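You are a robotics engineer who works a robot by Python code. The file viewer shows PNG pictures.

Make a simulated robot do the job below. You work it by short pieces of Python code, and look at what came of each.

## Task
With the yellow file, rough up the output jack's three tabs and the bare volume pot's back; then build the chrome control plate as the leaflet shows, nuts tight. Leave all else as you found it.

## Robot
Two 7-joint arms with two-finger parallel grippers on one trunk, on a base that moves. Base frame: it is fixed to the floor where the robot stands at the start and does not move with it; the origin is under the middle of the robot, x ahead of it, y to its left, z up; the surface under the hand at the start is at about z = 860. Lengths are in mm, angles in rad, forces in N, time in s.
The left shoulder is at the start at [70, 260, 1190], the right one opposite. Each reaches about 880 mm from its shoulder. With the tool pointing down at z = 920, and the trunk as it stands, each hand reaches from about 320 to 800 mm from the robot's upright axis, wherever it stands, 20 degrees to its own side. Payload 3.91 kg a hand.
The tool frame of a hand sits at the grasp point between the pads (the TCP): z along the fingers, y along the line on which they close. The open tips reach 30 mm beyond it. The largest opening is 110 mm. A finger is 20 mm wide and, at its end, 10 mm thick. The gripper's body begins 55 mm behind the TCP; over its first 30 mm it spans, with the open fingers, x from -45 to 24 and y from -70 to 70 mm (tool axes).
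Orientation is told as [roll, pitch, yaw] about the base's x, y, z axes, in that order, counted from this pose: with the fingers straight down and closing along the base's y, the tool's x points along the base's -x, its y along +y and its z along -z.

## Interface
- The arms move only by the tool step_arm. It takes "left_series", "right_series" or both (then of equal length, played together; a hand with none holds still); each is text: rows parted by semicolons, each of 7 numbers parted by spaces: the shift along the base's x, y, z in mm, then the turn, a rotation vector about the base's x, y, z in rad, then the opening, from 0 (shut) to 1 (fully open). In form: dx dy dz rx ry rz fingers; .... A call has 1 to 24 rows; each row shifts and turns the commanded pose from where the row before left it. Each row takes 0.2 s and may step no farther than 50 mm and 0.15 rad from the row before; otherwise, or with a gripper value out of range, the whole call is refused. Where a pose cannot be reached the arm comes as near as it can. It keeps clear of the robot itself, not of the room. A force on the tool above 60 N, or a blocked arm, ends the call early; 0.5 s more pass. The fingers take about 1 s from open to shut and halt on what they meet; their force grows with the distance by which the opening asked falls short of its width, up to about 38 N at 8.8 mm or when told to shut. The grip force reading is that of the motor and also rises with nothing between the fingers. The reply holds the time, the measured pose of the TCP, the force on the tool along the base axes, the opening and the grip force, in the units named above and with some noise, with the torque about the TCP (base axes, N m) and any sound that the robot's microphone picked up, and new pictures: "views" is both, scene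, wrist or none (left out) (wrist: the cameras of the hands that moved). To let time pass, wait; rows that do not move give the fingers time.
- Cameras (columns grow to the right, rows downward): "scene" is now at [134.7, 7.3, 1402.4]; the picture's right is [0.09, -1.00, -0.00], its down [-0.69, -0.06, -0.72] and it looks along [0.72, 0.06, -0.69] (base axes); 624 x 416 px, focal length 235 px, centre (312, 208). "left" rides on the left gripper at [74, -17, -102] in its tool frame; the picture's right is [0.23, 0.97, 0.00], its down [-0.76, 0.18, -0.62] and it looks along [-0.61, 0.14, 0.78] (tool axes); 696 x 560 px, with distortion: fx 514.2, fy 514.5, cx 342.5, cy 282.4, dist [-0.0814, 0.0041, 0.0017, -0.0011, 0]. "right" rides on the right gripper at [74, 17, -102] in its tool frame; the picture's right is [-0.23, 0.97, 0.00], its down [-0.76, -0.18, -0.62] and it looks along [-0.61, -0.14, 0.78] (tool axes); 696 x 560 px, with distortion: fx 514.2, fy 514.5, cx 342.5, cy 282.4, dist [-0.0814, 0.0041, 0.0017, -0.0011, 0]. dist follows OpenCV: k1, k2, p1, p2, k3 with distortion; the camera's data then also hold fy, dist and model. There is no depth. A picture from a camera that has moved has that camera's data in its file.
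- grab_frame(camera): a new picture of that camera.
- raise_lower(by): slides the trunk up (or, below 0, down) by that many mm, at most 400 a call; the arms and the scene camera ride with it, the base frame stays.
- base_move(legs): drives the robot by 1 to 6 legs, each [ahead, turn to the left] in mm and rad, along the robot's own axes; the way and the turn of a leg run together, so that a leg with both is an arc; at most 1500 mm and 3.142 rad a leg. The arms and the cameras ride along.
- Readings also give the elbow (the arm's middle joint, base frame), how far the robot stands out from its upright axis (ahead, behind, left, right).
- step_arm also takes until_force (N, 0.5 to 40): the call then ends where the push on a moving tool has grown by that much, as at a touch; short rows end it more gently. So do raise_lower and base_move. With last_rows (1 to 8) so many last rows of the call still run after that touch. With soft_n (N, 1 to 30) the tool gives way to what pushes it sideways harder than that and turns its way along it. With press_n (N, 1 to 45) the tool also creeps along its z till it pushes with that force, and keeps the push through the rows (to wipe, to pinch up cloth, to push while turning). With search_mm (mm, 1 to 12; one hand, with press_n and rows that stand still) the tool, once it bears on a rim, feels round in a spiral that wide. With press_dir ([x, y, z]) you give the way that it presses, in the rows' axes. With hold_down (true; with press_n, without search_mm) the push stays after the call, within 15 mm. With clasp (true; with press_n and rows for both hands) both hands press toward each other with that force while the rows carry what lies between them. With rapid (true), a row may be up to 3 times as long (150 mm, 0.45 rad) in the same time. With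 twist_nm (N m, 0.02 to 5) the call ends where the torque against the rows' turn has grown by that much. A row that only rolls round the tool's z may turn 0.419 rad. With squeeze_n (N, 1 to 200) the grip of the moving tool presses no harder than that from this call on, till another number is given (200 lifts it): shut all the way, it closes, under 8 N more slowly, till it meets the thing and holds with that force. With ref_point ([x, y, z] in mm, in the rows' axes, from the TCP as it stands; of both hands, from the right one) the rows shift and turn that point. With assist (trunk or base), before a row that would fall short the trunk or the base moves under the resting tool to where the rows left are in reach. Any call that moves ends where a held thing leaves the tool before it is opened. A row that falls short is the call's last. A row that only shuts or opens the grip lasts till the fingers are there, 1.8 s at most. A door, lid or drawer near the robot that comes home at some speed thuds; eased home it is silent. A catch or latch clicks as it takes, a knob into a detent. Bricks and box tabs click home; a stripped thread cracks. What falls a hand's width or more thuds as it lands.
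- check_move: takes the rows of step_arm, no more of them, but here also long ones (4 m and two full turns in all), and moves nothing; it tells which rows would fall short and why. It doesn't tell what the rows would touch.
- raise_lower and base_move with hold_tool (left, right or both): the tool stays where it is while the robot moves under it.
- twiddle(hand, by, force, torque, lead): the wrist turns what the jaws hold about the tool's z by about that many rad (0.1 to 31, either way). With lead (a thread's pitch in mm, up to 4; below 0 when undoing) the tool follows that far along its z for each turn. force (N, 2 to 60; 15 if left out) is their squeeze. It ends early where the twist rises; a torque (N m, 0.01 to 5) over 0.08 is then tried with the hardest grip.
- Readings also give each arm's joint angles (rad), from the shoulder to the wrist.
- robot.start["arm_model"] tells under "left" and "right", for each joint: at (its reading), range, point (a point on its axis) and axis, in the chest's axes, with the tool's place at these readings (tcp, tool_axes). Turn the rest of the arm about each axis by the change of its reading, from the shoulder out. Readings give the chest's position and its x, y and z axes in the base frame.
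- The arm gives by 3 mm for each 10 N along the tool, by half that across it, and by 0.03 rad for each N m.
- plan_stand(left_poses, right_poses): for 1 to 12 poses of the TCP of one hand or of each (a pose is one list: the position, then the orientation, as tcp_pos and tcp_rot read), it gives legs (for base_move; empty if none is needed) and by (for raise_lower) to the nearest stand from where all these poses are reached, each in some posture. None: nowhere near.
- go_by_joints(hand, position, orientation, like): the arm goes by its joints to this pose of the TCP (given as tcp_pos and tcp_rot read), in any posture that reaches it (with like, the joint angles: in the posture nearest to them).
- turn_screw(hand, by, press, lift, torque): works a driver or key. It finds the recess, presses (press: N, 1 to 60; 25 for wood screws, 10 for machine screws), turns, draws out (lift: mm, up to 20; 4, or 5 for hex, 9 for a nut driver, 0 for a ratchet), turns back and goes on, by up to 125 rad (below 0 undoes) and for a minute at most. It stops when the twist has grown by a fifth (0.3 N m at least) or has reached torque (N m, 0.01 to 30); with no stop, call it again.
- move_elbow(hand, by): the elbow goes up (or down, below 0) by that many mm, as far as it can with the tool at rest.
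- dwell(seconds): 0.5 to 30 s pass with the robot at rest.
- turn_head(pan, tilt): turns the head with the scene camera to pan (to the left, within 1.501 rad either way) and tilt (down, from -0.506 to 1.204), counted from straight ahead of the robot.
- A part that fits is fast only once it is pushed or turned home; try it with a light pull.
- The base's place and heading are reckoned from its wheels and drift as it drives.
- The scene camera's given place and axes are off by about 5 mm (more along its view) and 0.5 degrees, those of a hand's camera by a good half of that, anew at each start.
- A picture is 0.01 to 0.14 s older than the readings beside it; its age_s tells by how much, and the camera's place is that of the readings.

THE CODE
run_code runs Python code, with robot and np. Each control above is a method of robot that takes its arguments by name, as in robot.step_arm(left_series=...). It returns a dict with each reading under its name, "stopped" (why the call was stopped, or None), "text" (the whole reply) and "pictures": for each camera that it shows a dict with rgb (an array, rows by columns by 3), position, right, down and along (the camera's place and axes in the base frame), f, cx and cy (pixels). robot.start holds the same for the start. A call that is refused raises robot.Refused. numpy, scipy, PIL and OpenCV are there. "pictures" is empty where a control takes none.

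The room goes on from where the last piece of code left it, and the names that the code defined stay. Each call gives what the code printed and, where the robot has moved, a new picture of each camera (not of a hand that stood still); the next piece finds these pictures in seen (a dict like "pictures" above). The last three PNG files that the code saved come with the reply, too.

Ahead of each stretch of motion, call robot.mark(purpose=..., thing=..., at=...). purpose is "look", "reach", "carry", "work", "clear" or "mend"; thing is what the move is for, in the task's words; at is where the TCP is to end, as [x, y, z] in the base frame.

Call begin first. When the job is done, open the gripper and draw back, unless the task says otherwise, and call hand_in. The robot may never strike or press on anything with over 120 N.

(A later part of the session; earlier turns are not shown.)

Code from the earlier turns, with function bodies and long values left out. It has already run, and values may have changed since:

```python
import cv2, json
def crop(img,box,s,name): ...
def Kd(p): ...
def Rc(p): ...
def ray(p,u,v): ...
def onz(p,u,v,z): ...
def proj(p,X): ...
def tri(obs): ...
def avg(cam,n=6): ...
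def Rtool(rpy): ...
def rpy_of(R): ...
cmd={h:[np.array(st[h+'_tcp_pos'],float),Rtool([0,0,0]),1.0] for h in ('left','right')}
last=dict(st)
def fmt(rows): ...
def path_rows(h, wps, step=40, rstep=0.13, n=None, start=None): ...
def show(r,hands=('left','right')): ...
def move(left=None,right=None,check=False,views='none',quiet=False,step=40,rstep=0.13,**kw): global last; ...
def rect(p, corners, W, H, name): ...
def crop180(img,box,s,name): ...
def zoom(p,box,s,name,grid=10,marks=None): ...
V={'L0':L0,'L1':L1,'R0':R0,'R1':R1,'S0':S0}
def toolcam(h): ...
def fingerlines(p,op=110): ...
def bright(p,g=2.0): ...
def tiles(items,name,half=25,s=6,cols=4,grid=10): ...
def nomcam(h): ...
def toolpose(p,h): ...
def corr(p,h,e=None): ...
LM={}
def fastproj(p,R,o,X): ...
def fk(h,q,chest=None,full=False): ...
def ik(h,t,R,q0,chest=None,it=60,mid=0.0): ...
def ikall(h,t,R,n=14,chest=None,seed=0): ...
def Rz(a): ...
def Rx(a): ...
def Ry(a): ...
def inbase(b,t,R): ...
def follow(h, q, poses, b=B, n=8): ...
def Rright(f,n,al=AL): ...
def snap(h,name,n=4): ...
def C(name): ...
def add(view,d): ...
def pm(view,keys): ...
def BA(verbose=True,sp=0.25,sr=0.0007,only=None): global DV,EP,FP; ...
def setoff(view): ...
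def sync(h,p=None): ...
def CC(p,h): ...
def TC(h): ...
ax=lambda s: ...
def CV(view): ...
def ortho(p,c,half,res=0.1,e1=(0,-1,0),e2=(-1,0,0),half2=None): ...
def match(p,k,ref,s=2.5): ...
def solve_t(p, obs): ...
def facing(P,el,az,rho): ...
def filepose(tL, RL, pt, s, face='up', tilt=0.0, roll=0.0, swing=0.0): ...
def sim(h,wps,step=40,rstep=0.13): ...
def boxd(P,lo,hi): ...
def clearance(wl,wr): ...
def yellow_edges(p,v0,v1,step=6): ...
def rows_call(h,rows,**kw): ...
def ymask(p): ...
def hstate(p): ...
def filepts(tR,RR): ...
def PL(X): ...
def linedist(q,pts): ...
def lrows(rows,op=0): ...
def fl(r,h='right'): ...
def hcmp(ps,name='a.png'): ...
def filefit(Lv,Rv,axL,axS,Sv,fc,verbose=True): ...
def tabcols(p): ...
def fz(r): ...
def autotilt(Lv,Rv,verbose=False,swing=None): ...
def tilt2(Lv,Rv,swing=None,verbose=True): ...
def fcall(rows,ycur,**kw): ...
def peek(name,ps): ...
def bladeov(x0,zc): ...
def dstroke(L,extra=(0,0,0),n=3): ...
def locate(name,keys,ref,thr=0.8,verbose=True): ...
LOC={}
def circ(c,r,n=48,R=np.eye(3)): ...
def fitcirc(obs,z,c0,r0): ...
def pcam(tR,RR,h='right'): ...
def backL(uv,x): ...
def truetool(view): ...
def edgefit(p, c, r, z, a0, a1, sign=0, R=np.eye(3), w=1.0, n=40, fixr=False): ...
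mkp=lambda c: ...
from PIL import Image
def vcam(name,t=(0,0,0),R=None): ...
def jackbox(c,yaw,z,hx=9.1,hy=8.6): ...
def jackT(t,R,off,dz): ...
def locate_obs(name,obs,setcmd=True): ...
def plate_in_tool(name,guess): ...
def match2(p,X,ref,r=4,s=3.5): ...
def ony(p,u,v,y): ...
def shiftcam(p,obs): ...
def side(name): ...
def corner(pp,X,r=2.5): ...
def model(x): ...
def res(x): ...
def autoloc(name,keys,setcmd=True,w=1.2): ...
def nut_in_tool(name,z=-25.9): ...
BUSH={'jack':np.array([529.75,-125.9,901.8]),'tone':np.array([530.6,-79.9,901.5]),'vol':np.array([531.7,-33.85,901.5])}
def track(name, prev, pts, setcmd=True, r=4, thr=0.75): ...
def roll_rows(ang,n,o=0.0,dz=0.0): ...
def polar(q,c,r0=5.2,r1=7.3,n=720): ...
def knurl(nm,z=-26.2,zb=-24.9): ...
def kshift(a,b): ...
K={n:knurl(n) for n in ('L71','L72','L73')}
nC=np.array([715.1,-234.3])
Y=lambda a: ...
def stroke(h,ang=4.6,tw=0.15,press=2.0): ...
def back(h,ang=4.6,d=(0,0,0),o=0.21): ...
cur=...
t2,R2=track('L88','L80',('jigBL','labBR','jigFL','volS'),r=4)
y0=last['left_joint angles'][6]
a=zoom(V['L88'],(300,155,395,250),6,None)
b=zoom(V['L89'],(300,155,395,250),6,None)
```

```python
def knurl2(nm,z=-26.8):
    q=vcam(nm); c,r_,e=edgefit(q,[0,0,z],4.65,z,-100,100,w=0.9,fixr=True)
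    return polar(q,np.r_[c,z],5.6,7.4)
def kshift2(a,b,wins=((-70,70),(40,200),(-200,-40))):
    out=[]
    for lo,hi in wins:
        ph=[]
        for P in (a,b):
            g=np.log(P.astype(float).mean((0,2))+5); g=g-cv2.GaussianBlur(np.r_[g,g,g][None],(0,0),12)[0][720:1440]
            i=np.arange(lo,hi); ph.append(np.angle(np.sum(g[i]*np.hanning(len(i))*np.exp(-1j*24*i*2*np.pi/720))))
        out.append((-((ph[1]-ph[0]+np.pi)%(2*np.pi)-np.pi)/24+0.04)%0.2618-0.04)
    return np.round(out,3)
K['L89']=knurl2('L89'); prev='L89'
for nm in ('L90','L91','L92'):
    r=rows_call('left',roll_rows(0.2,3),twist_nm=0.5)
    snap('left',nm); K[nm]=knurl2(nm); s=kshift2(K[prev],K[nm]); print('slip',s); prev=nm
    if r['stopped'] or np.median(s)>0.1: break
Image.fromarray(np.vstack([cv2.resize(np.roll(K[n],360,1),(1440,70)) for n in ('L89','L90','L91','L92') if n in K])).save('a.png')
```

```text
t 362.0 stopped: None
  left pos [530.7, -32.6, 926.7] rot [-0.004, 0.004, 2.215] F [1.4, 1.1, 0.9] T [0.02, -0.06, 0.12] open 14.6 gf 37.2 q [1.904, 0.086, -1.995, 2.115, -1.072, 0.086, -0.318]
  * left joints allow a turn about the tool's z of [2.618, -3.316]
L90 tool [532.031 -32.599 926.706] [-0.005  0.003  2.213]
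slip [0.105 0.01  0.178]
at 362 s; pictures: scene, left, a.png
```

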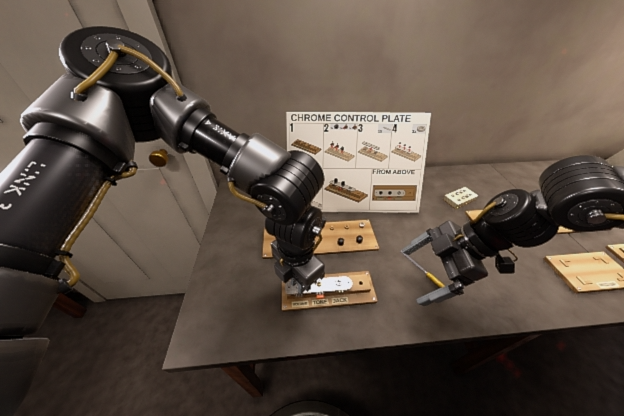

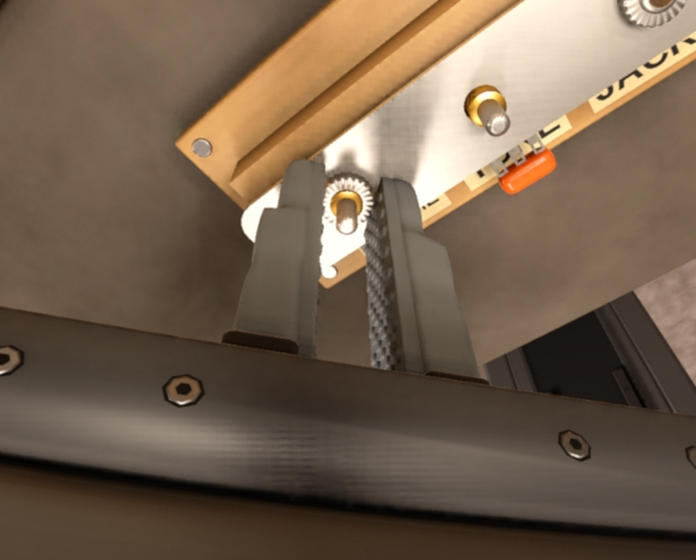

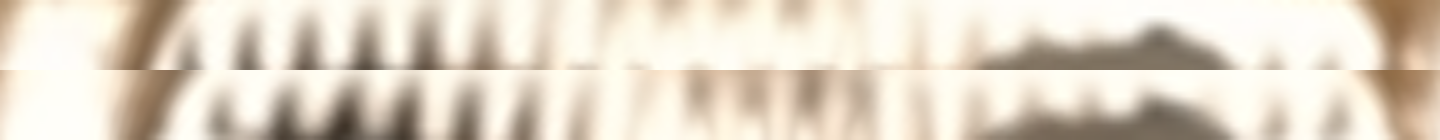

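```python
a=zoom(V['L89'],(310,165,385,245),8,None); b=zoom(V['L90'],(310,165,385,245),8,None); Image.fromarray(np.hstack([a,b])).save('a.png')
```

```text
at 362 s; pictures: a.png
```

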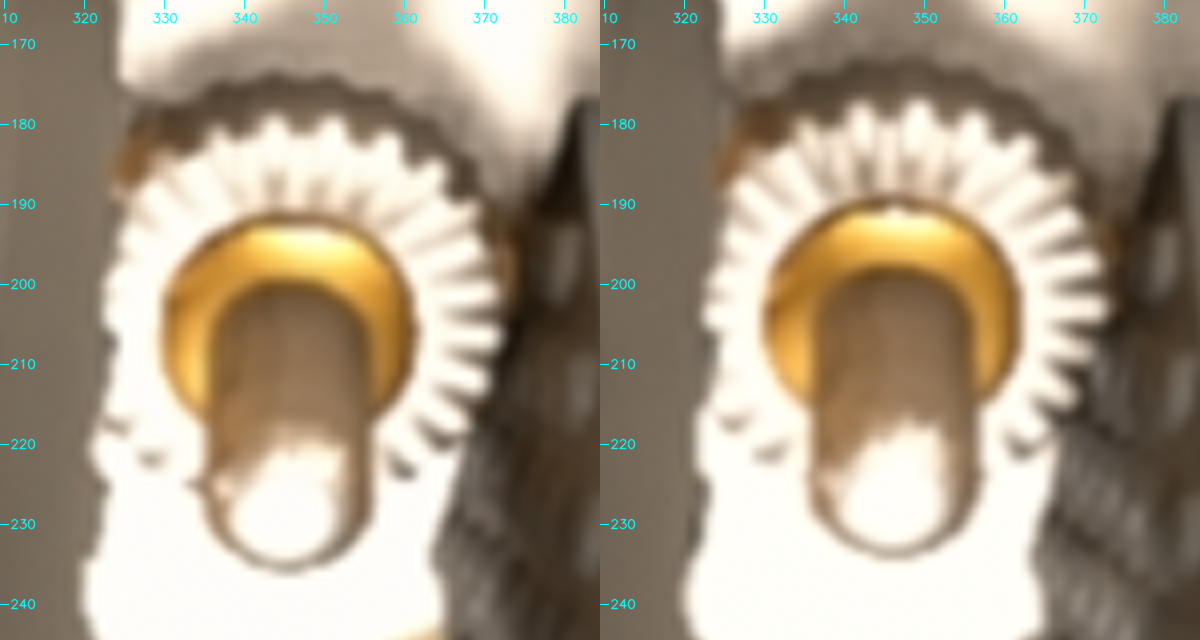

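```python
for nm in ('L91','L92'):
    r=rows_call('left',roll_rows(0.2,3),twist_nm=0.35)
    snap('left',nm)
    if r['stopped']: break
Image.fromarray(np.hstack([zoom(V[n],(310,165,385,245),6,None) for n in ('L90','L91','L92') if n in V])).save('a.png')
```

```text
t 363.1 stopped: None
  left pos [531.0, -32.2, 926.7] rot [-0.001, 0.006, 2.016] F [0.8, 0.5, -0.1] T [0.03, 0.0, 0.06] open 14.5 gf 38.1 q [1.906, 0.091, -2.0, 2.117, -1.063, 0.086, -0.52]
  * left joints allow a turn about the tool's z of [2.443, -3.491]
L91 tool [531.831 -32.211 926.039] [-0.     0.006  2.015]
t 364.0 stopped: None
  left pos [532.5, -33.4, 926.1] rot [0.002, 0.001, 1.815] F [2.1, 3.3, 0.9] T [0.07, -0.05, 0.21] open 14.6 gf 38.3 q [1.918, 0.082, -2.019, 2.11, -1.04, 0.094, -0.723]
  * left joints allow a turn about the tool's z of [2.269, -3.665]
L92 tool [532.189 -32.955 926.728] [0.002 0.    1.816]
at 364 s; pictures: scene, left, a.png
```

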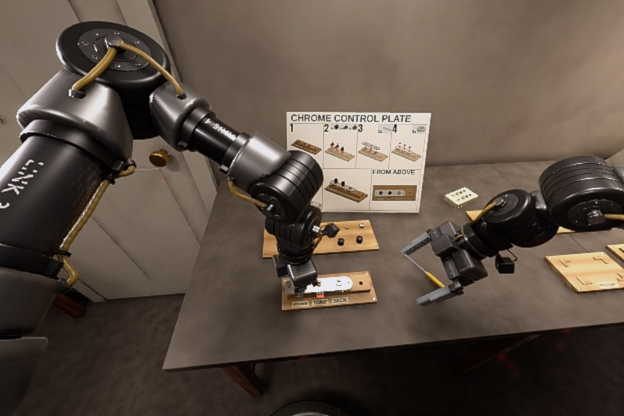

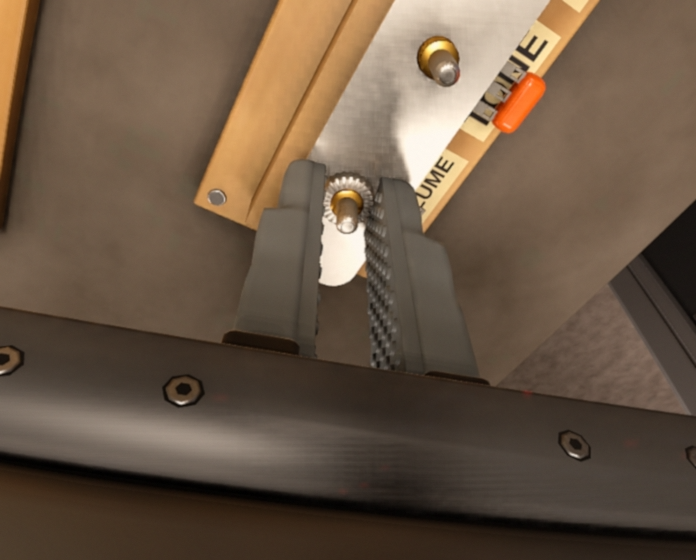

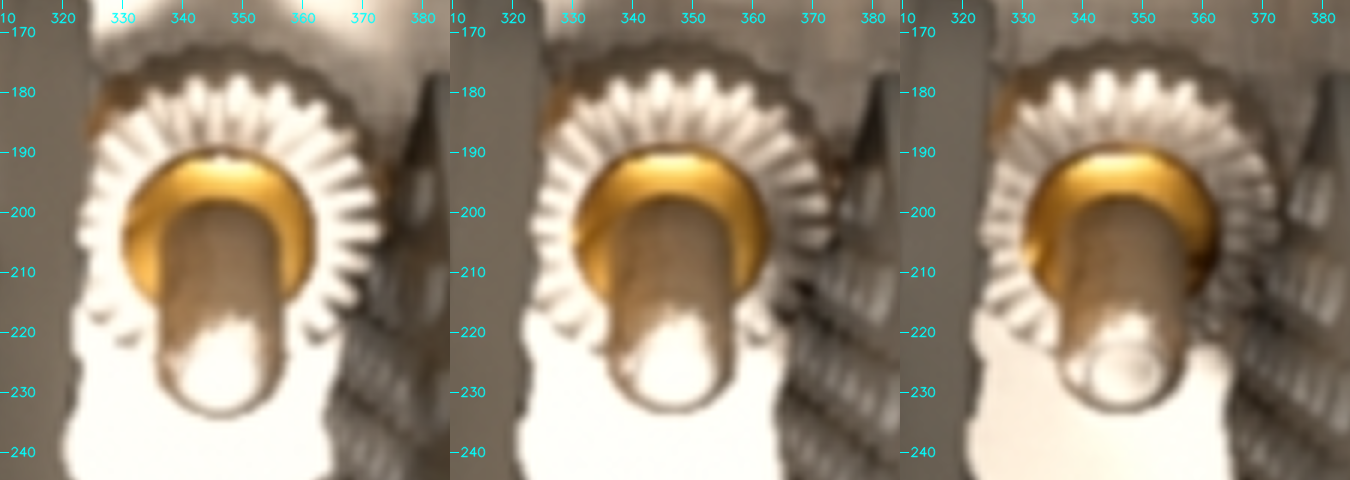

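```python
for nm in ('L93','L94'):
    r=rows_call('left',roll_rows(0.22,4),twist_nm=0.3)
    snap('left',nm)
    if r['stopped'] or r['left_opening']>=14.85: break
Image.fromarray(np.hstack([zoom(V[n],(310,165,385,245),6,None) for n in ('L92','L93','L94') if n in V])).save('a.png')
```

```text
t 365.0 stopped: None
  left pos [530.4, -33.9, 926.4] rot [-0.008, -0.001, 1.604] F [2.3, 2.0, 1.1] T [0.04, -0.04, 0.24] open 14.6 gf 37.7 q [1.923, 0.075, -2.025, 2.114, -1.037, 0.091, -0.927]
  * left joints allow a turn about the tool's z of [2.094, -3.84]
L93 tool [533.117 -33.172 925.793] [-0.008 -0.002  1.602]
t 366.1 stopped: None
  left pos [530.8, -33.6, 926.9] rot [-0.003, 0.001, 1.376] F [-0.7, -1.4, 0.9] T [-0.04, 0.02, 0.09] open 14.6 gf 37.8 q [1.925, 0.077, -2.03, 2.114, -1.028, 0.091, -1.155]
  * left joints allow a turn about the tool's z of [1.745, -4.189]
L94 tool [531.525 -34.163 927.638] [-0.003  0.001  1.378]
at 366 s; pictures: scene, left, a.png
```

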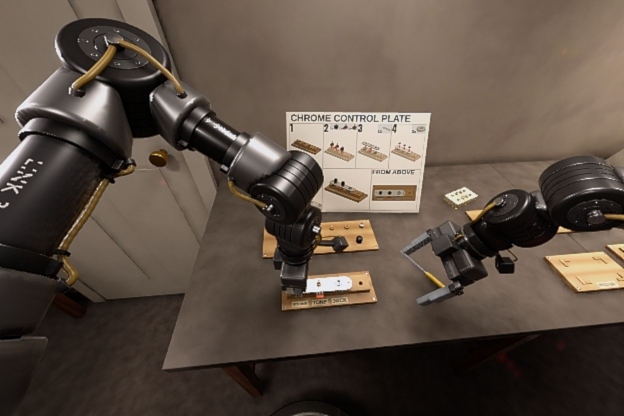

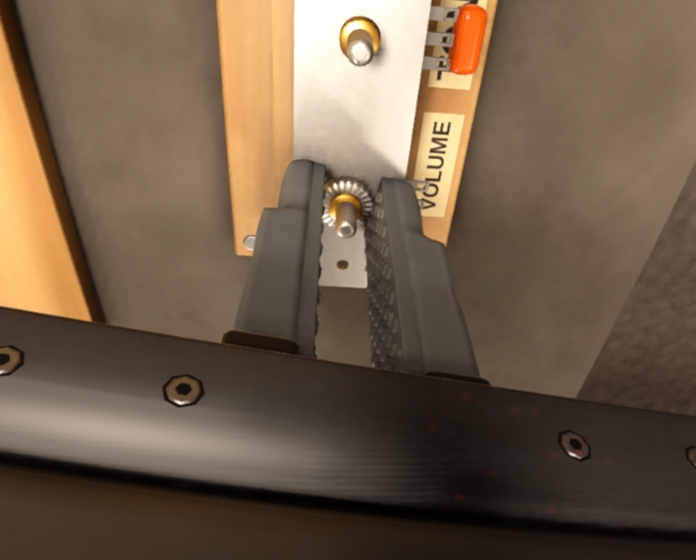

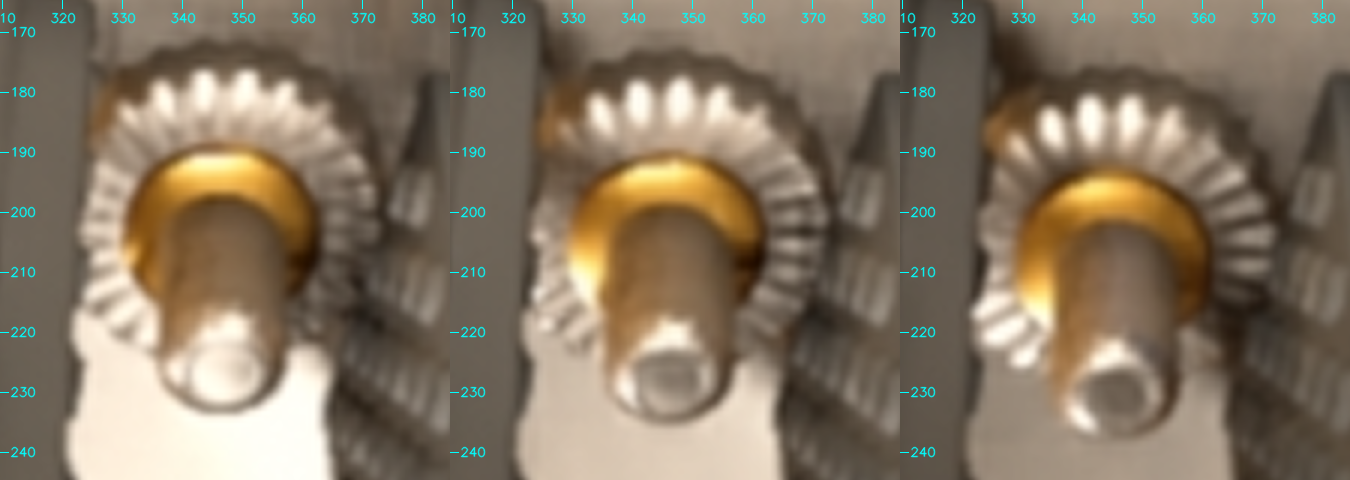

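```python
sync('right',V['R89']); cmd['right'][2]=1.0
cmd['left']=[np.array([531.5,-33.8,927.3]),Rtool([-0.003,0.001,1.377]),0.21]
RLs=Rtool([0,-0.55,-1.44])
wl=[([531.5,-33,950],Y(1.65),0.25,2),([520,10,975],Y(2.5),0.5),([500,75,985],Rtool([0,-0.2,3.8]),0.8),([480,125,964],RLs,1.0)]
RC_=Y(2.2)
wr=[([560,-280,968],Rtool([0,-0.35,1.6]),0.7),([690,-242,945],Y(2.1),0.26),([nC[0],nC[1],932],RC_,0.24,2),([nC[0],nC[1],921],RC_,0.24,2),(None,None,None,2)]
for h,w in (('left',wl),('right',wr+[([nC[0],nC[1],909],RC_,0.24),([690,-220,945],Y(2.3),0.1),([530.6,-79.9,950],Y(3.0),0.1),([530.6,-79.9,928],Y(3.0),0.1)])):
    rows,_=path_rows(h,[x for x in w if x[0] is not None],step=400,rstep=1.0)
    print(h,robot.check_move(**{h+'_series':fmt(rows)})['text'])
qv=pcam(np.array([480,125,964.]),RLs,'left'); print(qv['position'],proj(qv,[BUSH['vol'],BUSH['tone'],BUSH['jack'],LM['volS']+[0,0,15]]))
```

```text
left left hand would fall short: row 6, 7 (row 6: joint 3, 4 at its end (1 is at the shoulder); short by 9.0 mm and 0.175 rad; the last pose is in reach with the trunk moved by 150.0 mm; with assist the robot looks for a place from which the rows are in reach)
right right hand would fall short: row 9, 10 (row 9: the arm would meet the other arm; short by 63.0 mm and 0.209 rad; the last pose is in reach with the trunk moved by -400.0 mm; with assist the robot looks for a place from which the rows are in reach)
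[ 447.435  237.478 1012.992] [[353.451 272.949]
 [328.924 293.857]
 [309.898 310.744]
 [348.525 314.393]]
at 366 s; pictures: scene
```

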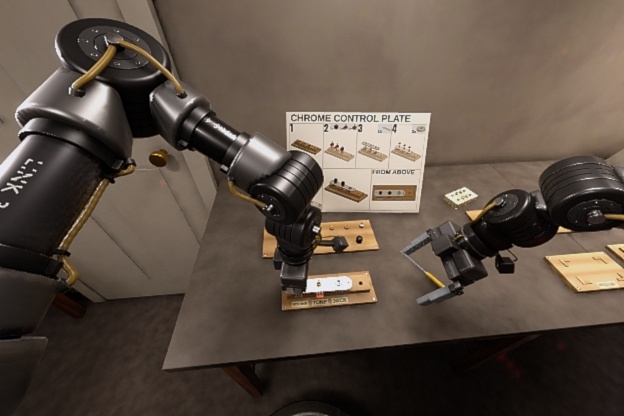

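```python
RLs=Rtool([0,-0.55,-1.95]); PLs=np.array([585,120,964.])
wl=[([532,-33,950],Y(1.62),0.25,2),([540,10,972],Y(2.4),0.5),([565,75,980],Rtool([0,-0.2,3.5]),0.8),(PLs,RLs,1.0)]
rows,_=path_rows('left',wl,step=400,rstep=0.6)
print(robot.check_move(left_series=fmt(rows))['text'])
qv=pcam(PLs,RLs,'left'); print(qv['position'],proj(qv,[BUSH['vol'],BUSH['tone'],BUSH['jack'],LM['volS']+[0,0,15]]))
print(len(path_rows('left',wl,40,0.145)[0]),len(path_rows('right',wr,40,0.145)[0]))
_=sim('right',[x for x in wr if x[0] is not None]+[([690,-220,945],Y(2.3),0.1),([530.6,-79.9,950],Y(3.0),0.1)],step=100,rstep=0.3)
```

```text
every row is in reach
[ 611.489  234.062 1012.992] [[315.625 264.94 ]
 [329.935 292.103]
 [341.369 313.681]
 [309.462 306.791]]
23 13
Traceback (most recent call last):
  File "code170", line 7, in <module>
    _=sim('right',[x for x in wr if x[0] is not None]+[([690,-220,945],Y(2.3),0.1),([530.6,-79.9,950],Y(3.0),0.1)],step=100,rstep=0.3)
  File "code28", line 30, in sim
    q,e,m=ik(h,*inbase(B,p,R),q,C0,it=14,mid=0.3); pts=p+GB@R.T
                ~~~~~~^^^^^^^
  File "code14", line 6, in inbase
    M=Rz(b[2]).T; return M@(np.array(t,float)-[b[0],b[1],b[3]]),M@R
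         ~^^^
KeyError: 2
at 366 s; pictures: scene
```

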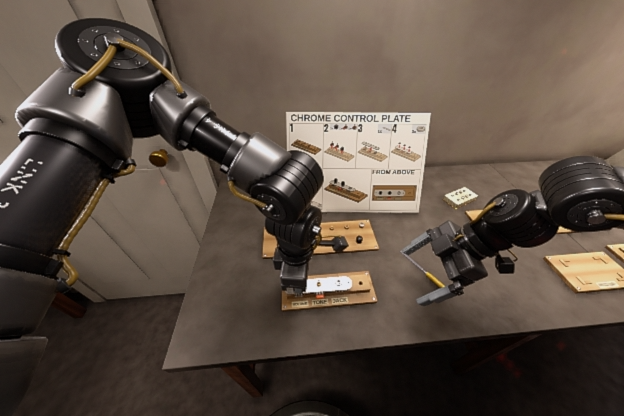

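```python
B=[129.3,-10.0,-0.198,0.0]
robot.mark(purpose='clear',thing='nut on the volume pot',at=list(PLs))
cmd['left'][2]=0.0
r=move(left=[(None,None,0.22)],quiet=True)
robot.mark(purpose='reach',thing='third nut',at=[nC[0],nC[1],921])
wr=[([560,-280,968],Rtool([0,-0.35,1.6]),0.7,5),([690,-242,945],Y(2.1),0.26,9),([nC[0],nC[1],932],RC_,0.24,3),([nC[0],nC[1],921],RC_,0.24,3),(None,None,None,4)]
r=move(left=wl,right=wr,rstep=0.145)
pL=snap('left','L95'); pR=snap('right','R95')
zoom(pL,(270,220,390,340),8,'a.png')
t2,R2=autoloc('R95',['nutC','pegA','pbFR','pbBR'])
print('axis at nut',t2+R2@[0,0,28])
```

```text
t 372.6 stopped: None
  left pos [583.6, 119.7, 963.2] rot [0.001, -0.548, -1.952] F [0.7, -0.6, 0.4] T [-0.01, -0.01, 0.03] open 109.6 gf 0.2 q [1.843, 0.941, -1.963, 2.175, -0.853, 0.302, 1.108]
  right pos [714.7, -233.5, 920.4] rot [0.002, -0.002, 2.203] F [-0.2, 0.7, 0.5] T [-0.03, -0.01, 0.01] open 26.9 gf 0.1 q [1.812, 0.045, -2.171, 1.197, -1.096, 0.433, 0.353]
  * left joints allow a turn about the tool's z of [4.014, -1.92]
  * right joints allow a turn about the tool's z of [2.793, -3.491]
L95 tool [585.85  120.131 962.637] [ 0.004 -0.549 -1.954]
R95 tool [ 715.532 -233.326  920.865] [ 0.001 -0.001  2.202]
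nutC [0.22 1.18] 4.62 0.03; pegA [-0.45 -0.02] 3.3 0.15; pbFR [0.32 1.08] 2.89 0.07; pbBR [0.11 1.08] 2.8 0.06; 
R95 shift [-0.03 -1.26  0.57] rot [ 1.4 -0.4 -0.8] res 1.6 tool [ 715.48 -234.66  921.42] [ 0.    -0.002  2.201]
axis at nut [ 715.438 -234.62   893.423]
at 373 s; pictures: scene, right, left, a.png
```

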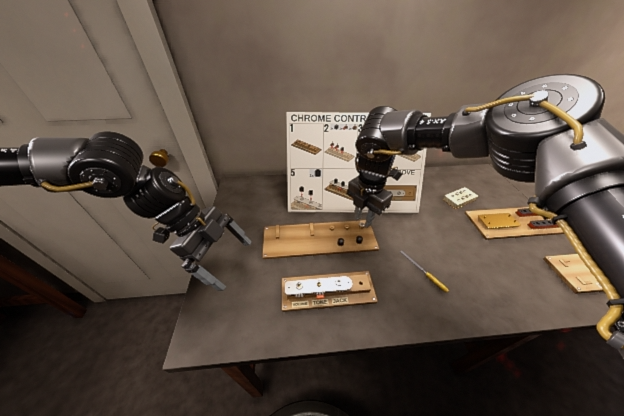

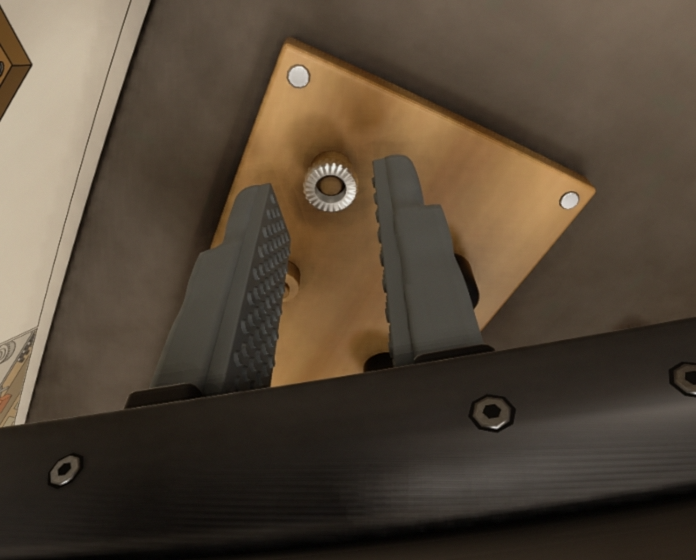

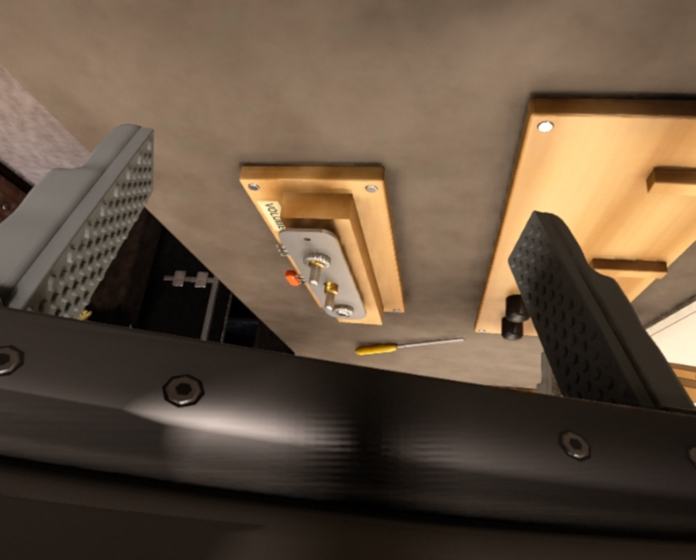

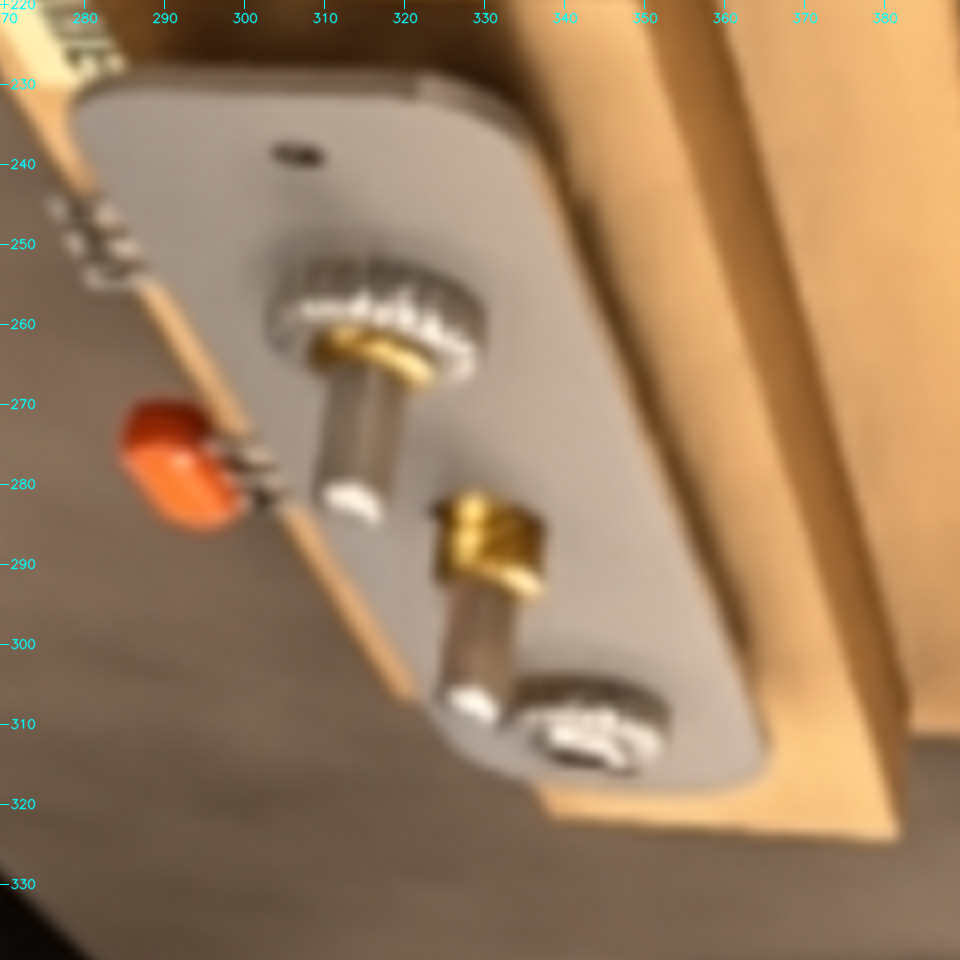

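```python
t2,R2=autoloc('R95',['nutC','pbFR','pbBR'])
print('axis at nut',t2+R2@[0,0,28])
robot.mark(purpose='reach',thing='third nut',at=[nC[0],nC[1],908.7])
r=move(right=[([715.1,-234.35,909.2],RC_,None,3),(None,None,None,2)])
pR=snap('right','R96')
t2,R2=autoloc('R96',['nutC','pbFR','pbBR'])
print('axis at nut',t2+R2@[0,0,28])
```

```text
nutC [0.22 1.18] 4.62 0.03; pbFR [0.32 1.08] 2.89 0.07; pbBR [0.11 1.08] 2.8 0.06; 
R95 shift [-0.16 -1.17  0.16] rot [ 0.   0.2 -0. ] res 0.2 tool [ 715.38 -234.49  921.02] [ 0.002 -0.001  2.202]
axis at nut [ 715.323 -234.488  893.017]
t 373.6 stopped: None
  right pos [715.6, -235.4, 908.6] rot [-0.005, 0.007, 2.203] F [-0.9, 0.0, 0.3] T [0.01, -0.02, -0.03] open 26.9 gf 0.1 q [1.791, 0.051, -2.173, 1.201, -1.082, 0.405, 0.356]
  * left_mean force [-0.03, 0.3, 0.23]
  * right_mean force [0.11, -0.17, 0.13]
  * right joints allow a turn about the tool's z of [2.793, -3.491]
R96 tool [ 714.358 -235.486  908.817] [-0.005  0.005  2.203]
nutC [-0.96 -0.61] 4.6 0.03; pbFR [-0.59 -0.58] 2.88 0.07; pbBR [-1.19 -0.59] 2.78 0.05; 
R96 shift [1.14 0.31 0.68] rot [0.  0.1 0.1] res 0.3 tool [ 715.5  -235.17  909.49] [-0.005  0.005  2.203]
axis at nut [ 715.688 -235.202  881.491]
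at 374 s; pictures: scene, right
```

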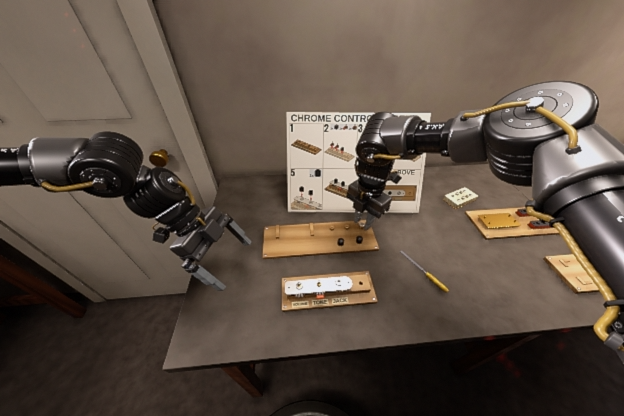

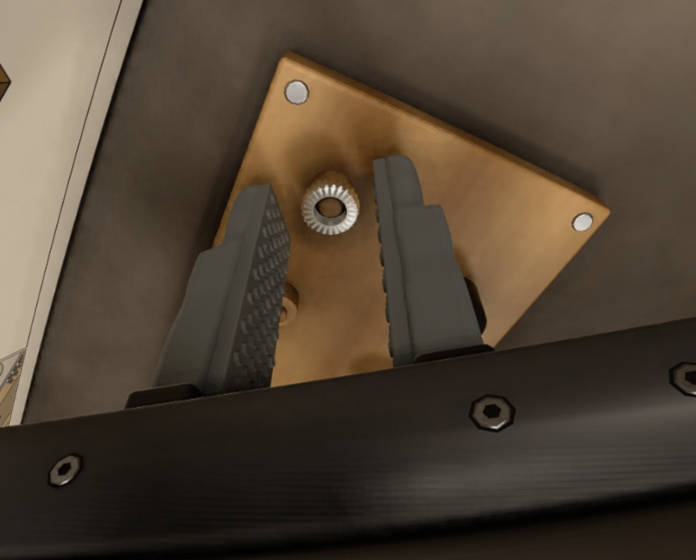

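```python
r=rows_call('right',[[-0.4,0.6,-0.6,0,0,0,0.24],[0,0,0,0,0,0,0.24],[0,0,0,0,0,0,0.24],[0,0,0,0,0,0,0.0]])
pR=snap('right','R97')
t2,R2=autoloc('R97',['nutC','pbFR','pbBR']); cmd['right'][2]=0.0
z=882.69-t2[2]; q,ci,ri=nut_in_tool('R97',z)
zoom(q,(275,150,385,260),7,'a.png',marks=[proj(q,circ([0,0,z],4.55))])
for yaw in (3.6,3.9):
    w=[([715,-234,930],None,0),([690,-220,948],Y(2.4),0),([530.6,-79.9,950],Y(yaw),0),([530.6,-79.9,928],Y(yaw),0)]
    rows,_=path_rows('right',w,step=400,rstep=0.8); rows+=[np.array([0,0,0,0,0,-1.15,0])]*4
    print(yaw,robot.check_move(right_series=fmt(rows))['text'])
```

```text
t 374.7 stopped: None
  right pos [714.4, -233.8, 908.2] rot [-0.003, 0.005, 2.203] F [0.0, 0.0, -0.3] T [-0.01, 0.0, 0.02] open 14.6 gf 37.8 q [1.791, 0.049, -2.171, 1.203, -1.082, 0.405, 0.36]
  * left_mean force [0.26, -0.02, -0.11]
  * right_mean force [0.05, 0.53, -0.04]
  * right joints allow a turn about the tool's z of [2.793, -3.491]
R97 tool [ 714.082 -233.876  908.774] [-0.005  0.004  2.205]
nutC [-0.64  0.22] 4.66 0.05; pbFR [-0.48 -0.33] 2.84 0.05; pbBR [-0.83 -0.13] 2.81 0.05; 
R97 shift [0.71 0.06 0.08] rot [ 0.   0.4 -0.6] res 0.8 tool [ 714.81 -233.82  908.84] [-0.005  0.004  2.204]
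nut in hand: centre [ 0.28 -0.03] r 4.652 0.04683876125163078 at z -26.15435951277709
3.6 right hand would fall short: row 8, 9 (row 8: joint 5, 7 at its end (1 is at the shoulder); short by 2.0 mm and 0.105 rad; another posture of the arm reaches the last pose; with assist the robot looks for a place from which the rows are in reach)
3.9 right hand would fall short: row 9 (row 9: joint 5, 7 at its end (1 is at the shoulder); short by 1.0 mm and 0.96 rad; another posture of the arm reaches the last pose; with assist the robot looks for a place from which the rows are in reach)
at 375 s; pictures: scene, right, a.png
```

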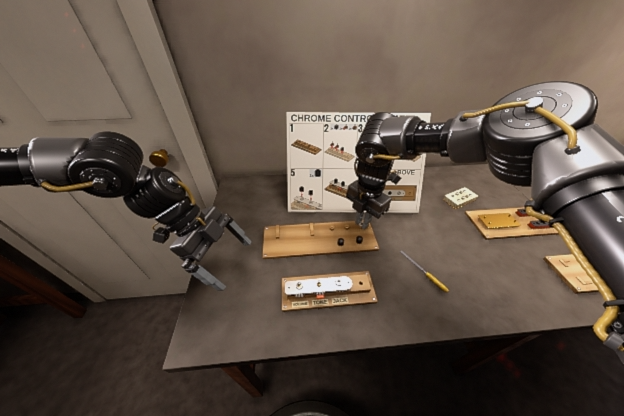

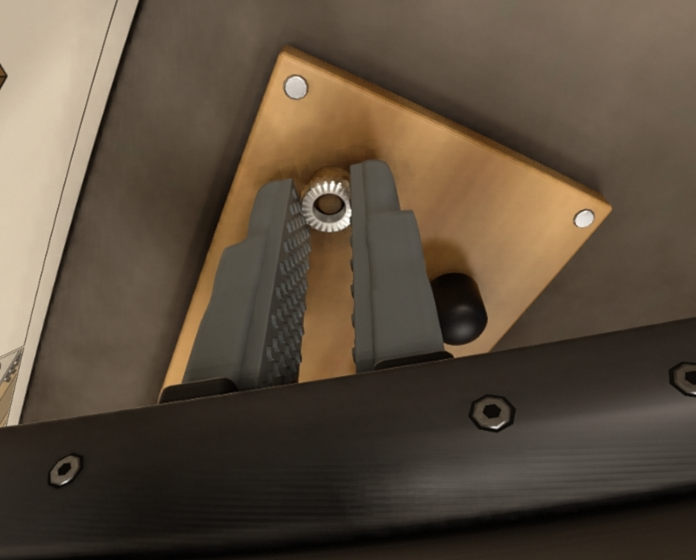

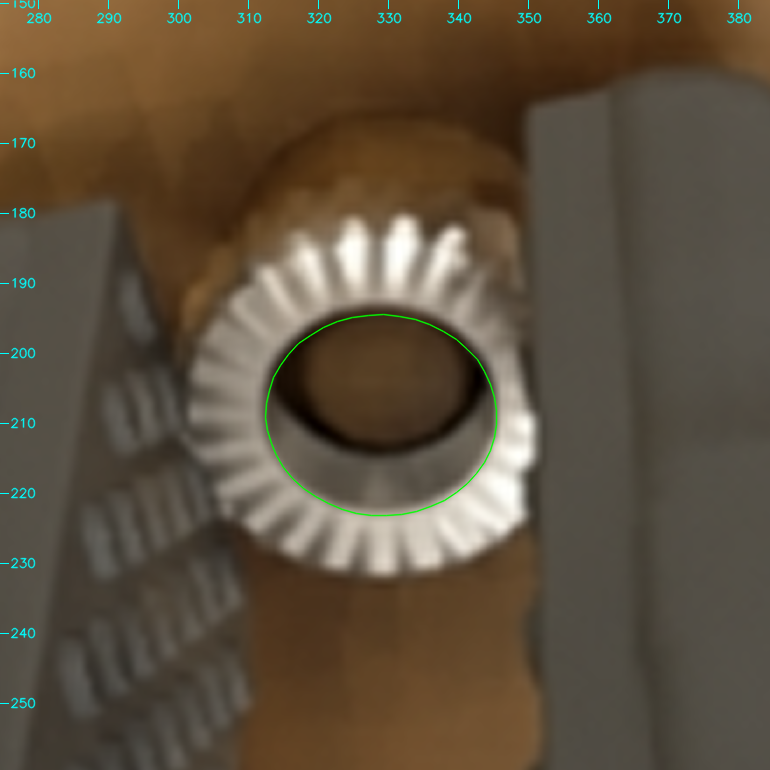

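```python
for yaw,seq in ((5.0,[-1,-1,-1,-1,1.15,1.15,1.15,1.15,0.2,0.2,0.2,0.2,0.2]),(5.0,[-1,-1,-1,-1,-0.2,-0.2,-0.2,-0.2,-0.2,-0.2])):
    w=[([715,-234,930],None,0),([690,-220,948],Y(2.4),0),([610,-150,952],Y(3.7),0),([530.6,-79.9,950],Y(yaw),0),([530.6,-79.9,928],Y(yaw),0)]
    rows,_=path_rows('right',w,step=400,rstep=1.5); n0=len(rows); rows+=[np.array([0,0,0,0,0,a,0]) for a in seq]
    try: print(n0,robot.check_move(right_series=fmt(rows))['text'])
    except robot.Refused as e: print(e)
try: _=sim('right',w,step=100,rstep=0.7)
except Exception as e: print(e)
```

```text
5 right hand would fall short: row 18 (row 18: the arm would meet the robot's body; short by 0.0 mm and 0.07 rad; another posture of the arm reaches the last pose; with assist the robot looks for a place from which the rows are in reach)
5 right hand would fall short: row 13, 14, 15 (row 13: joint 5, 7 at its end (1 is at the shoulder); short by 2.0 mm and 0.052 rad; another posture of the arm reaches the last pose; with assist the robot looks for a place from which the rows are in reach)
r [ 715. -234.  930.] zmin 900 xmax 785 q [ 1.8   0.07 -2.08  1.19 -1.18  0.39  0.3 ] err 0.0 elbow [ 512. -356. 1260.]
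r [ 690. -220.  948.] zmin 918 xmax 764 q [ 1.85  0.1  -2.05  1.34 -1.19  0.37  0.22] err 0.0 elbow [ 506. -366. 1280.]
r [ 650. -185.  950.] zmin 920 xmax 750 q [ 1.89  0.1  -2.03  1.54 -1.15  0.32 -0.23] err 0.0 elbow [ 503. -362. 1294.]
r [ 610. -150.  952.] zmin 922 xmax 695 q [ 1.91  0.06 -2.    1.7  -1.12  0.28 -0.7 ] err 0.0 elbow [ 502. -350. 1305.]
r [ 570. -115.  951.] zmin 921 xmax 644 q [ 1.93  0.01 -1.97  1.83 -1.1   0.25 -1.17] err 0.0 elbow [ 504. -328. 1311.]
r [531. -80. 950.] zmin 920 xmax 610 q [ 1.94 -0.07 -1.93  1.93 -1.08  0.22 -1.65] err 0.0 elbow [ 505. -299. 1315.]
r [531. -80. 928.] zmin 898 xmax 610 q [ 1.88 -0.07 -1.94  1.91 -1.1   0.16 -1.66] err 0.0 elbow [ 512. -298. 1293.]
at 375 s; pictures: scene
```

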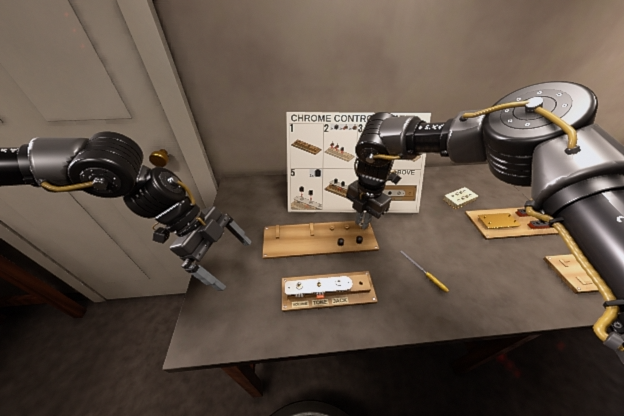

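```python
nT=np.array([0.28,0.03,26.15]); RS0=Y(5.3)
tgt=BUSH['tone']-RS0@nT
robot.mark(purpose='carry',thing='third nut',at=[tgt[0],tgt[1],930])
r=move(right=[([714.8,-233.8,922],None,None,2),([700,-222,946],Y(2.48),None,2),([620,-155,958],Y(3.78),None),([542,-89,957],Y(5.08),None),([tgt[0],tgt[1],953],RS0,None,2),([tgt[0],tgt[1],947.3],RS0,None,1),(None,None,None,2)],rstep=0.145)
pR=snap('right','R98'); pL=snap('left','L98')
q,ci,ri=nut_in_tool('R98',-26.15)
p=C('R98')
ks=('jigFR','jigBR','hole','labBR','toneS','volS','blkFR','blkBR')
for k in ks: print(k,proj(p,LM[k]))
zoom(p,(292,165,367,240),10,'a.png',marks=[proj(p,circ(LM['toneS'],2))])
zoom(pL,(290,270,370,350),9,'b.png')
```

```text
t 380.8 stopped: None
  right pos [529.8, -80.1, 947.4] rot [0.002, 0.0, -0.99] F [-0.1, -0.9, 0.5] T [0.0, 0.0, 0.02] open 14.5 gf 37.5 q [2.108, -0.162, -2.162, 1.946, -0.763, 0.271, -1.864]
  * left_mean force [0.16, -0.26, 0.07]
  * right_mean force [0.31, -0.12, 0.27]
  * right joints allow a turn about the tool's z of [4.887, -1.222]
R98 tool [530.829 -81.291 946.754] [ 0.001 -0.001 -0.987]
L98 tool [585.704 120.137 962.747] [ 0.004 -0.549 -1.955]
nut in hand: centre [ 0.37 -0.01] r 4.695 0.08173721180947124 at z -26.15
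jigFR [[175.653 344.703]]
jigBR [[305.066 378.472]]
hole [[251.01  351.308]]
labBR [[217.979 145.5  ]]
toneS [[329.94  190.276]]
volS [[398.685  32.129]]
blkFR [[203.485 370.446]]
blkBR [[285.48  390.596]]
at 381 s; pictures: scene, right, a.png, b.png
```

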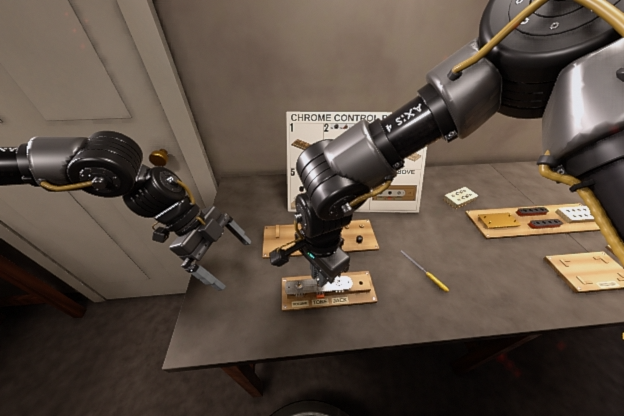

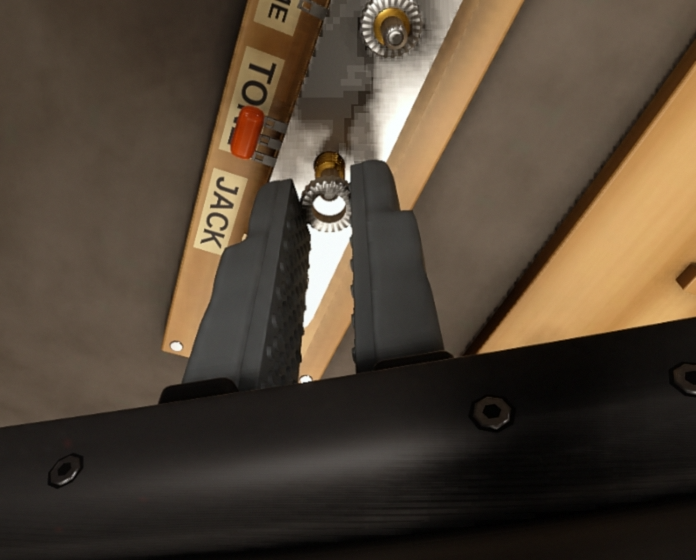

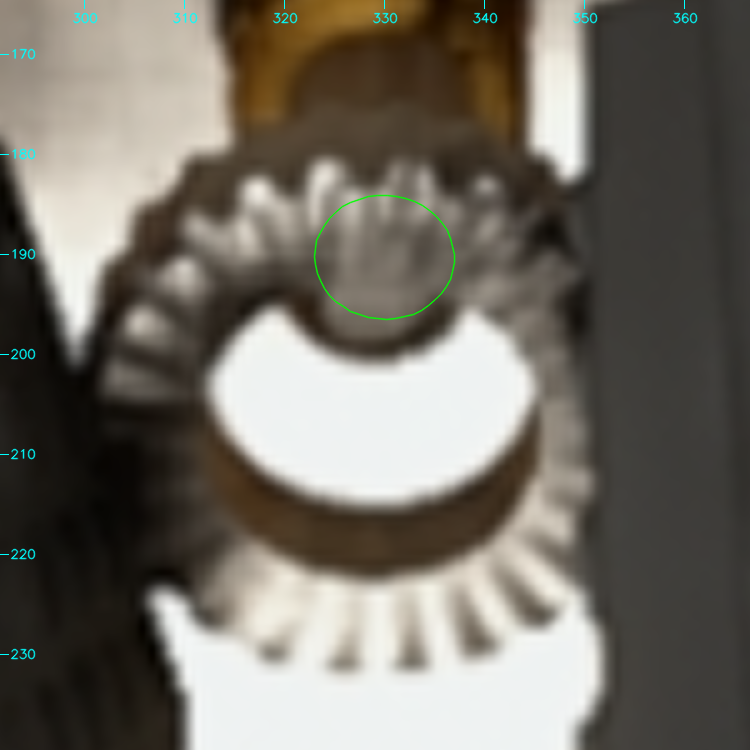

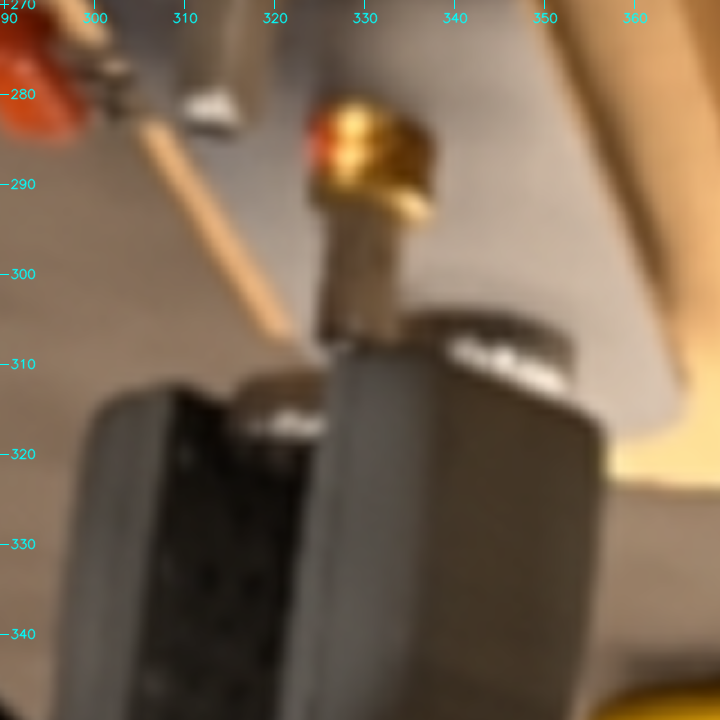

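```python
LM['labBL']=np.array([494.4,-60.0,870.2])
ks=('jigFR','labBR','labBL','volS')
tiles([(p,proj(p,LM[k])[0],[proj(p,LM[k])]) for k in ks],'a.png',half=16,s=9,cols=4)
for k in ks: print(k,proj(p,LM[k]),[match2(p,LM[k],LOC[n],r=4) for n in ('L66','L80')])
# where the two shafts stand now, from the last left views
for nm,uv in (('L94',(360.3,53.0)),):
    zoom(V[nm],(335,15,385,75),10,'b.png')
```

```text
jigFR [[175.653 344.703]] [(array([ 0.6, -0.9,  0. ]), np.float32(0.9699454)), (array([1.7, 1.3, 0. ]), np.float32(0.59275734))]
labBR [[217.979 145.5  ]] [(array([ 0.3, -1.1,  0. ]), np.float32(0.95543647)), (array([ 0.4, -1.2,  0. ]), np.float32(0.96231085))]
labBL [[246.148  41.265]] [(array([3.5, 3.5, 0. ]), np.float32(1.0)), (array([ 0.1, -1.4,  0. ]), np.float32(0.958389))]
volS [[398.685  32.129]] [(array([3.5, 3.5, 0. ]), np.float32(1.0)), (array([ 3.5, -3.5,  0. ]), np.float32(0.55016243))]
at 381 s; pictures: a.png, b.png
```

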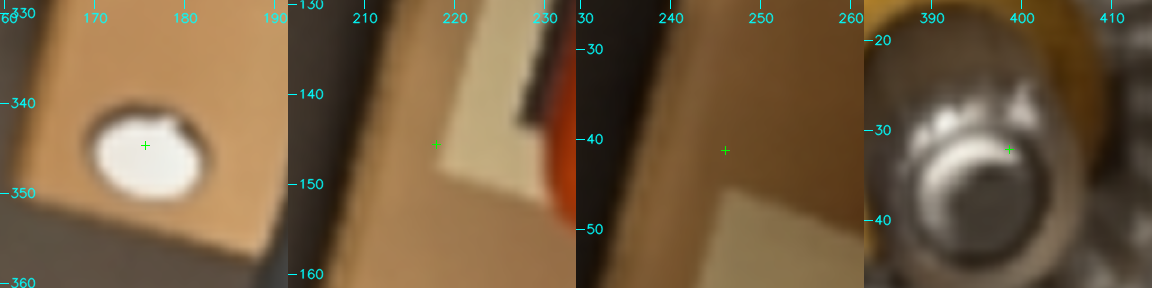

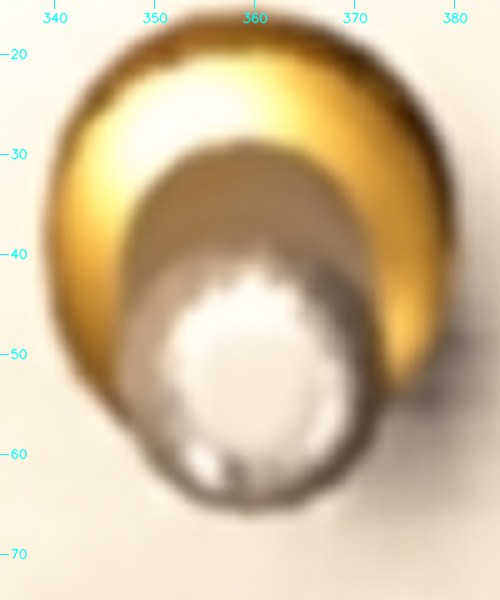

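```python
t2,R2=locate_obs('R98',{'jigFR':(175.9,345.9),'labBR':(217.7,148.4),'labBL':(245.6,45.3)})
q=LOC['R98']
print('vol shaft',onz(q,395.5,37.5,912.3),'tone shaft',onz(q,329.0,192.3,912.4))
nb=t2+R2@(nT+[0,0,4.6]); print('nut bottom',nb)
LM['volS']=onz(q,395.5,37.5,912.3)
ts=onz(q,329.0,192.3,912.4)
d=0.5*(ts[:2]+BUSH['tone'][:2])-nb[:2]; print(d)
```

```text
R98 shift [-0.13  1.36  0.45] rot [-0.2 -0.  -0.3] res 0.1 tool [530.71 -79.92 947.2 ] [ 0.001 -0.001 -0.987]
vol shaft [531.497 -33.97  912.3  ] tone shaft [530.435 -79.498 912.4  ]
nut bottom [530.631 -79.682 916.446]
[-0.113 -0.017]
at 381 s; pictures: none, as the robot has not moved
```

```python
rows=[[-0.1,0,-3,0,0,0,0]]+[[0,0,-3,0,0,0,0]]*3+[[0,0,0,0,0,0,0]]*2
r=rows_call('right',rows,until_force=3)
pR=snap('right','R99')
t2,R2=track('R99','R98',('jigFR','labBR','labBL','volS'),r=4)
nb=t2+R2@(nT+[0,0,4.6]); print('nut bottom',nb)
zoom(LOC['R99'],(292,165,367,240),10,'a.png',marks=[proj(LOC['R99'],circ(ts,2))])
```

```text
t 382.2 stopped: None
  right pos [529.8, -79.9, 934.5] rot [0.002, 0.0, -0.99] F [0.3, -0.5, 0.0] T [0.0, -0.01, -0.01] open 14.5 gf 38.0 q [2.08, -0.171, -2.178, 1.941, -0.761, 0.244, -1.869]
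  * left_mean force [0.19, -0.06, -0.08]
  * right_mean force [-0.12, -0.57, 0.2]
  * right joints allow a turn about the tool's z of [4.887, -1.222]
R99 tool [529.538 -80.561 933.709] [ 0.002 -0.001 -0.988]
jigFR [-1.4  0.9] 0.98; labBR [-1.4  0.1] 0.98; labBL [-1.2 -0. ] 0.99; volS [-1.5 -0.2] 0.77; 
R99 shift [1.38 0.32 0.87] rot [-0.4  0.   0.7] res 0.3 tool [530.91 -80.2  934.57] [ 0.001 -0.001 -0.988]
nut bottom [530.832 -79.953 903.82 ]
at 382 s; pictures: scene, right, a.png
```

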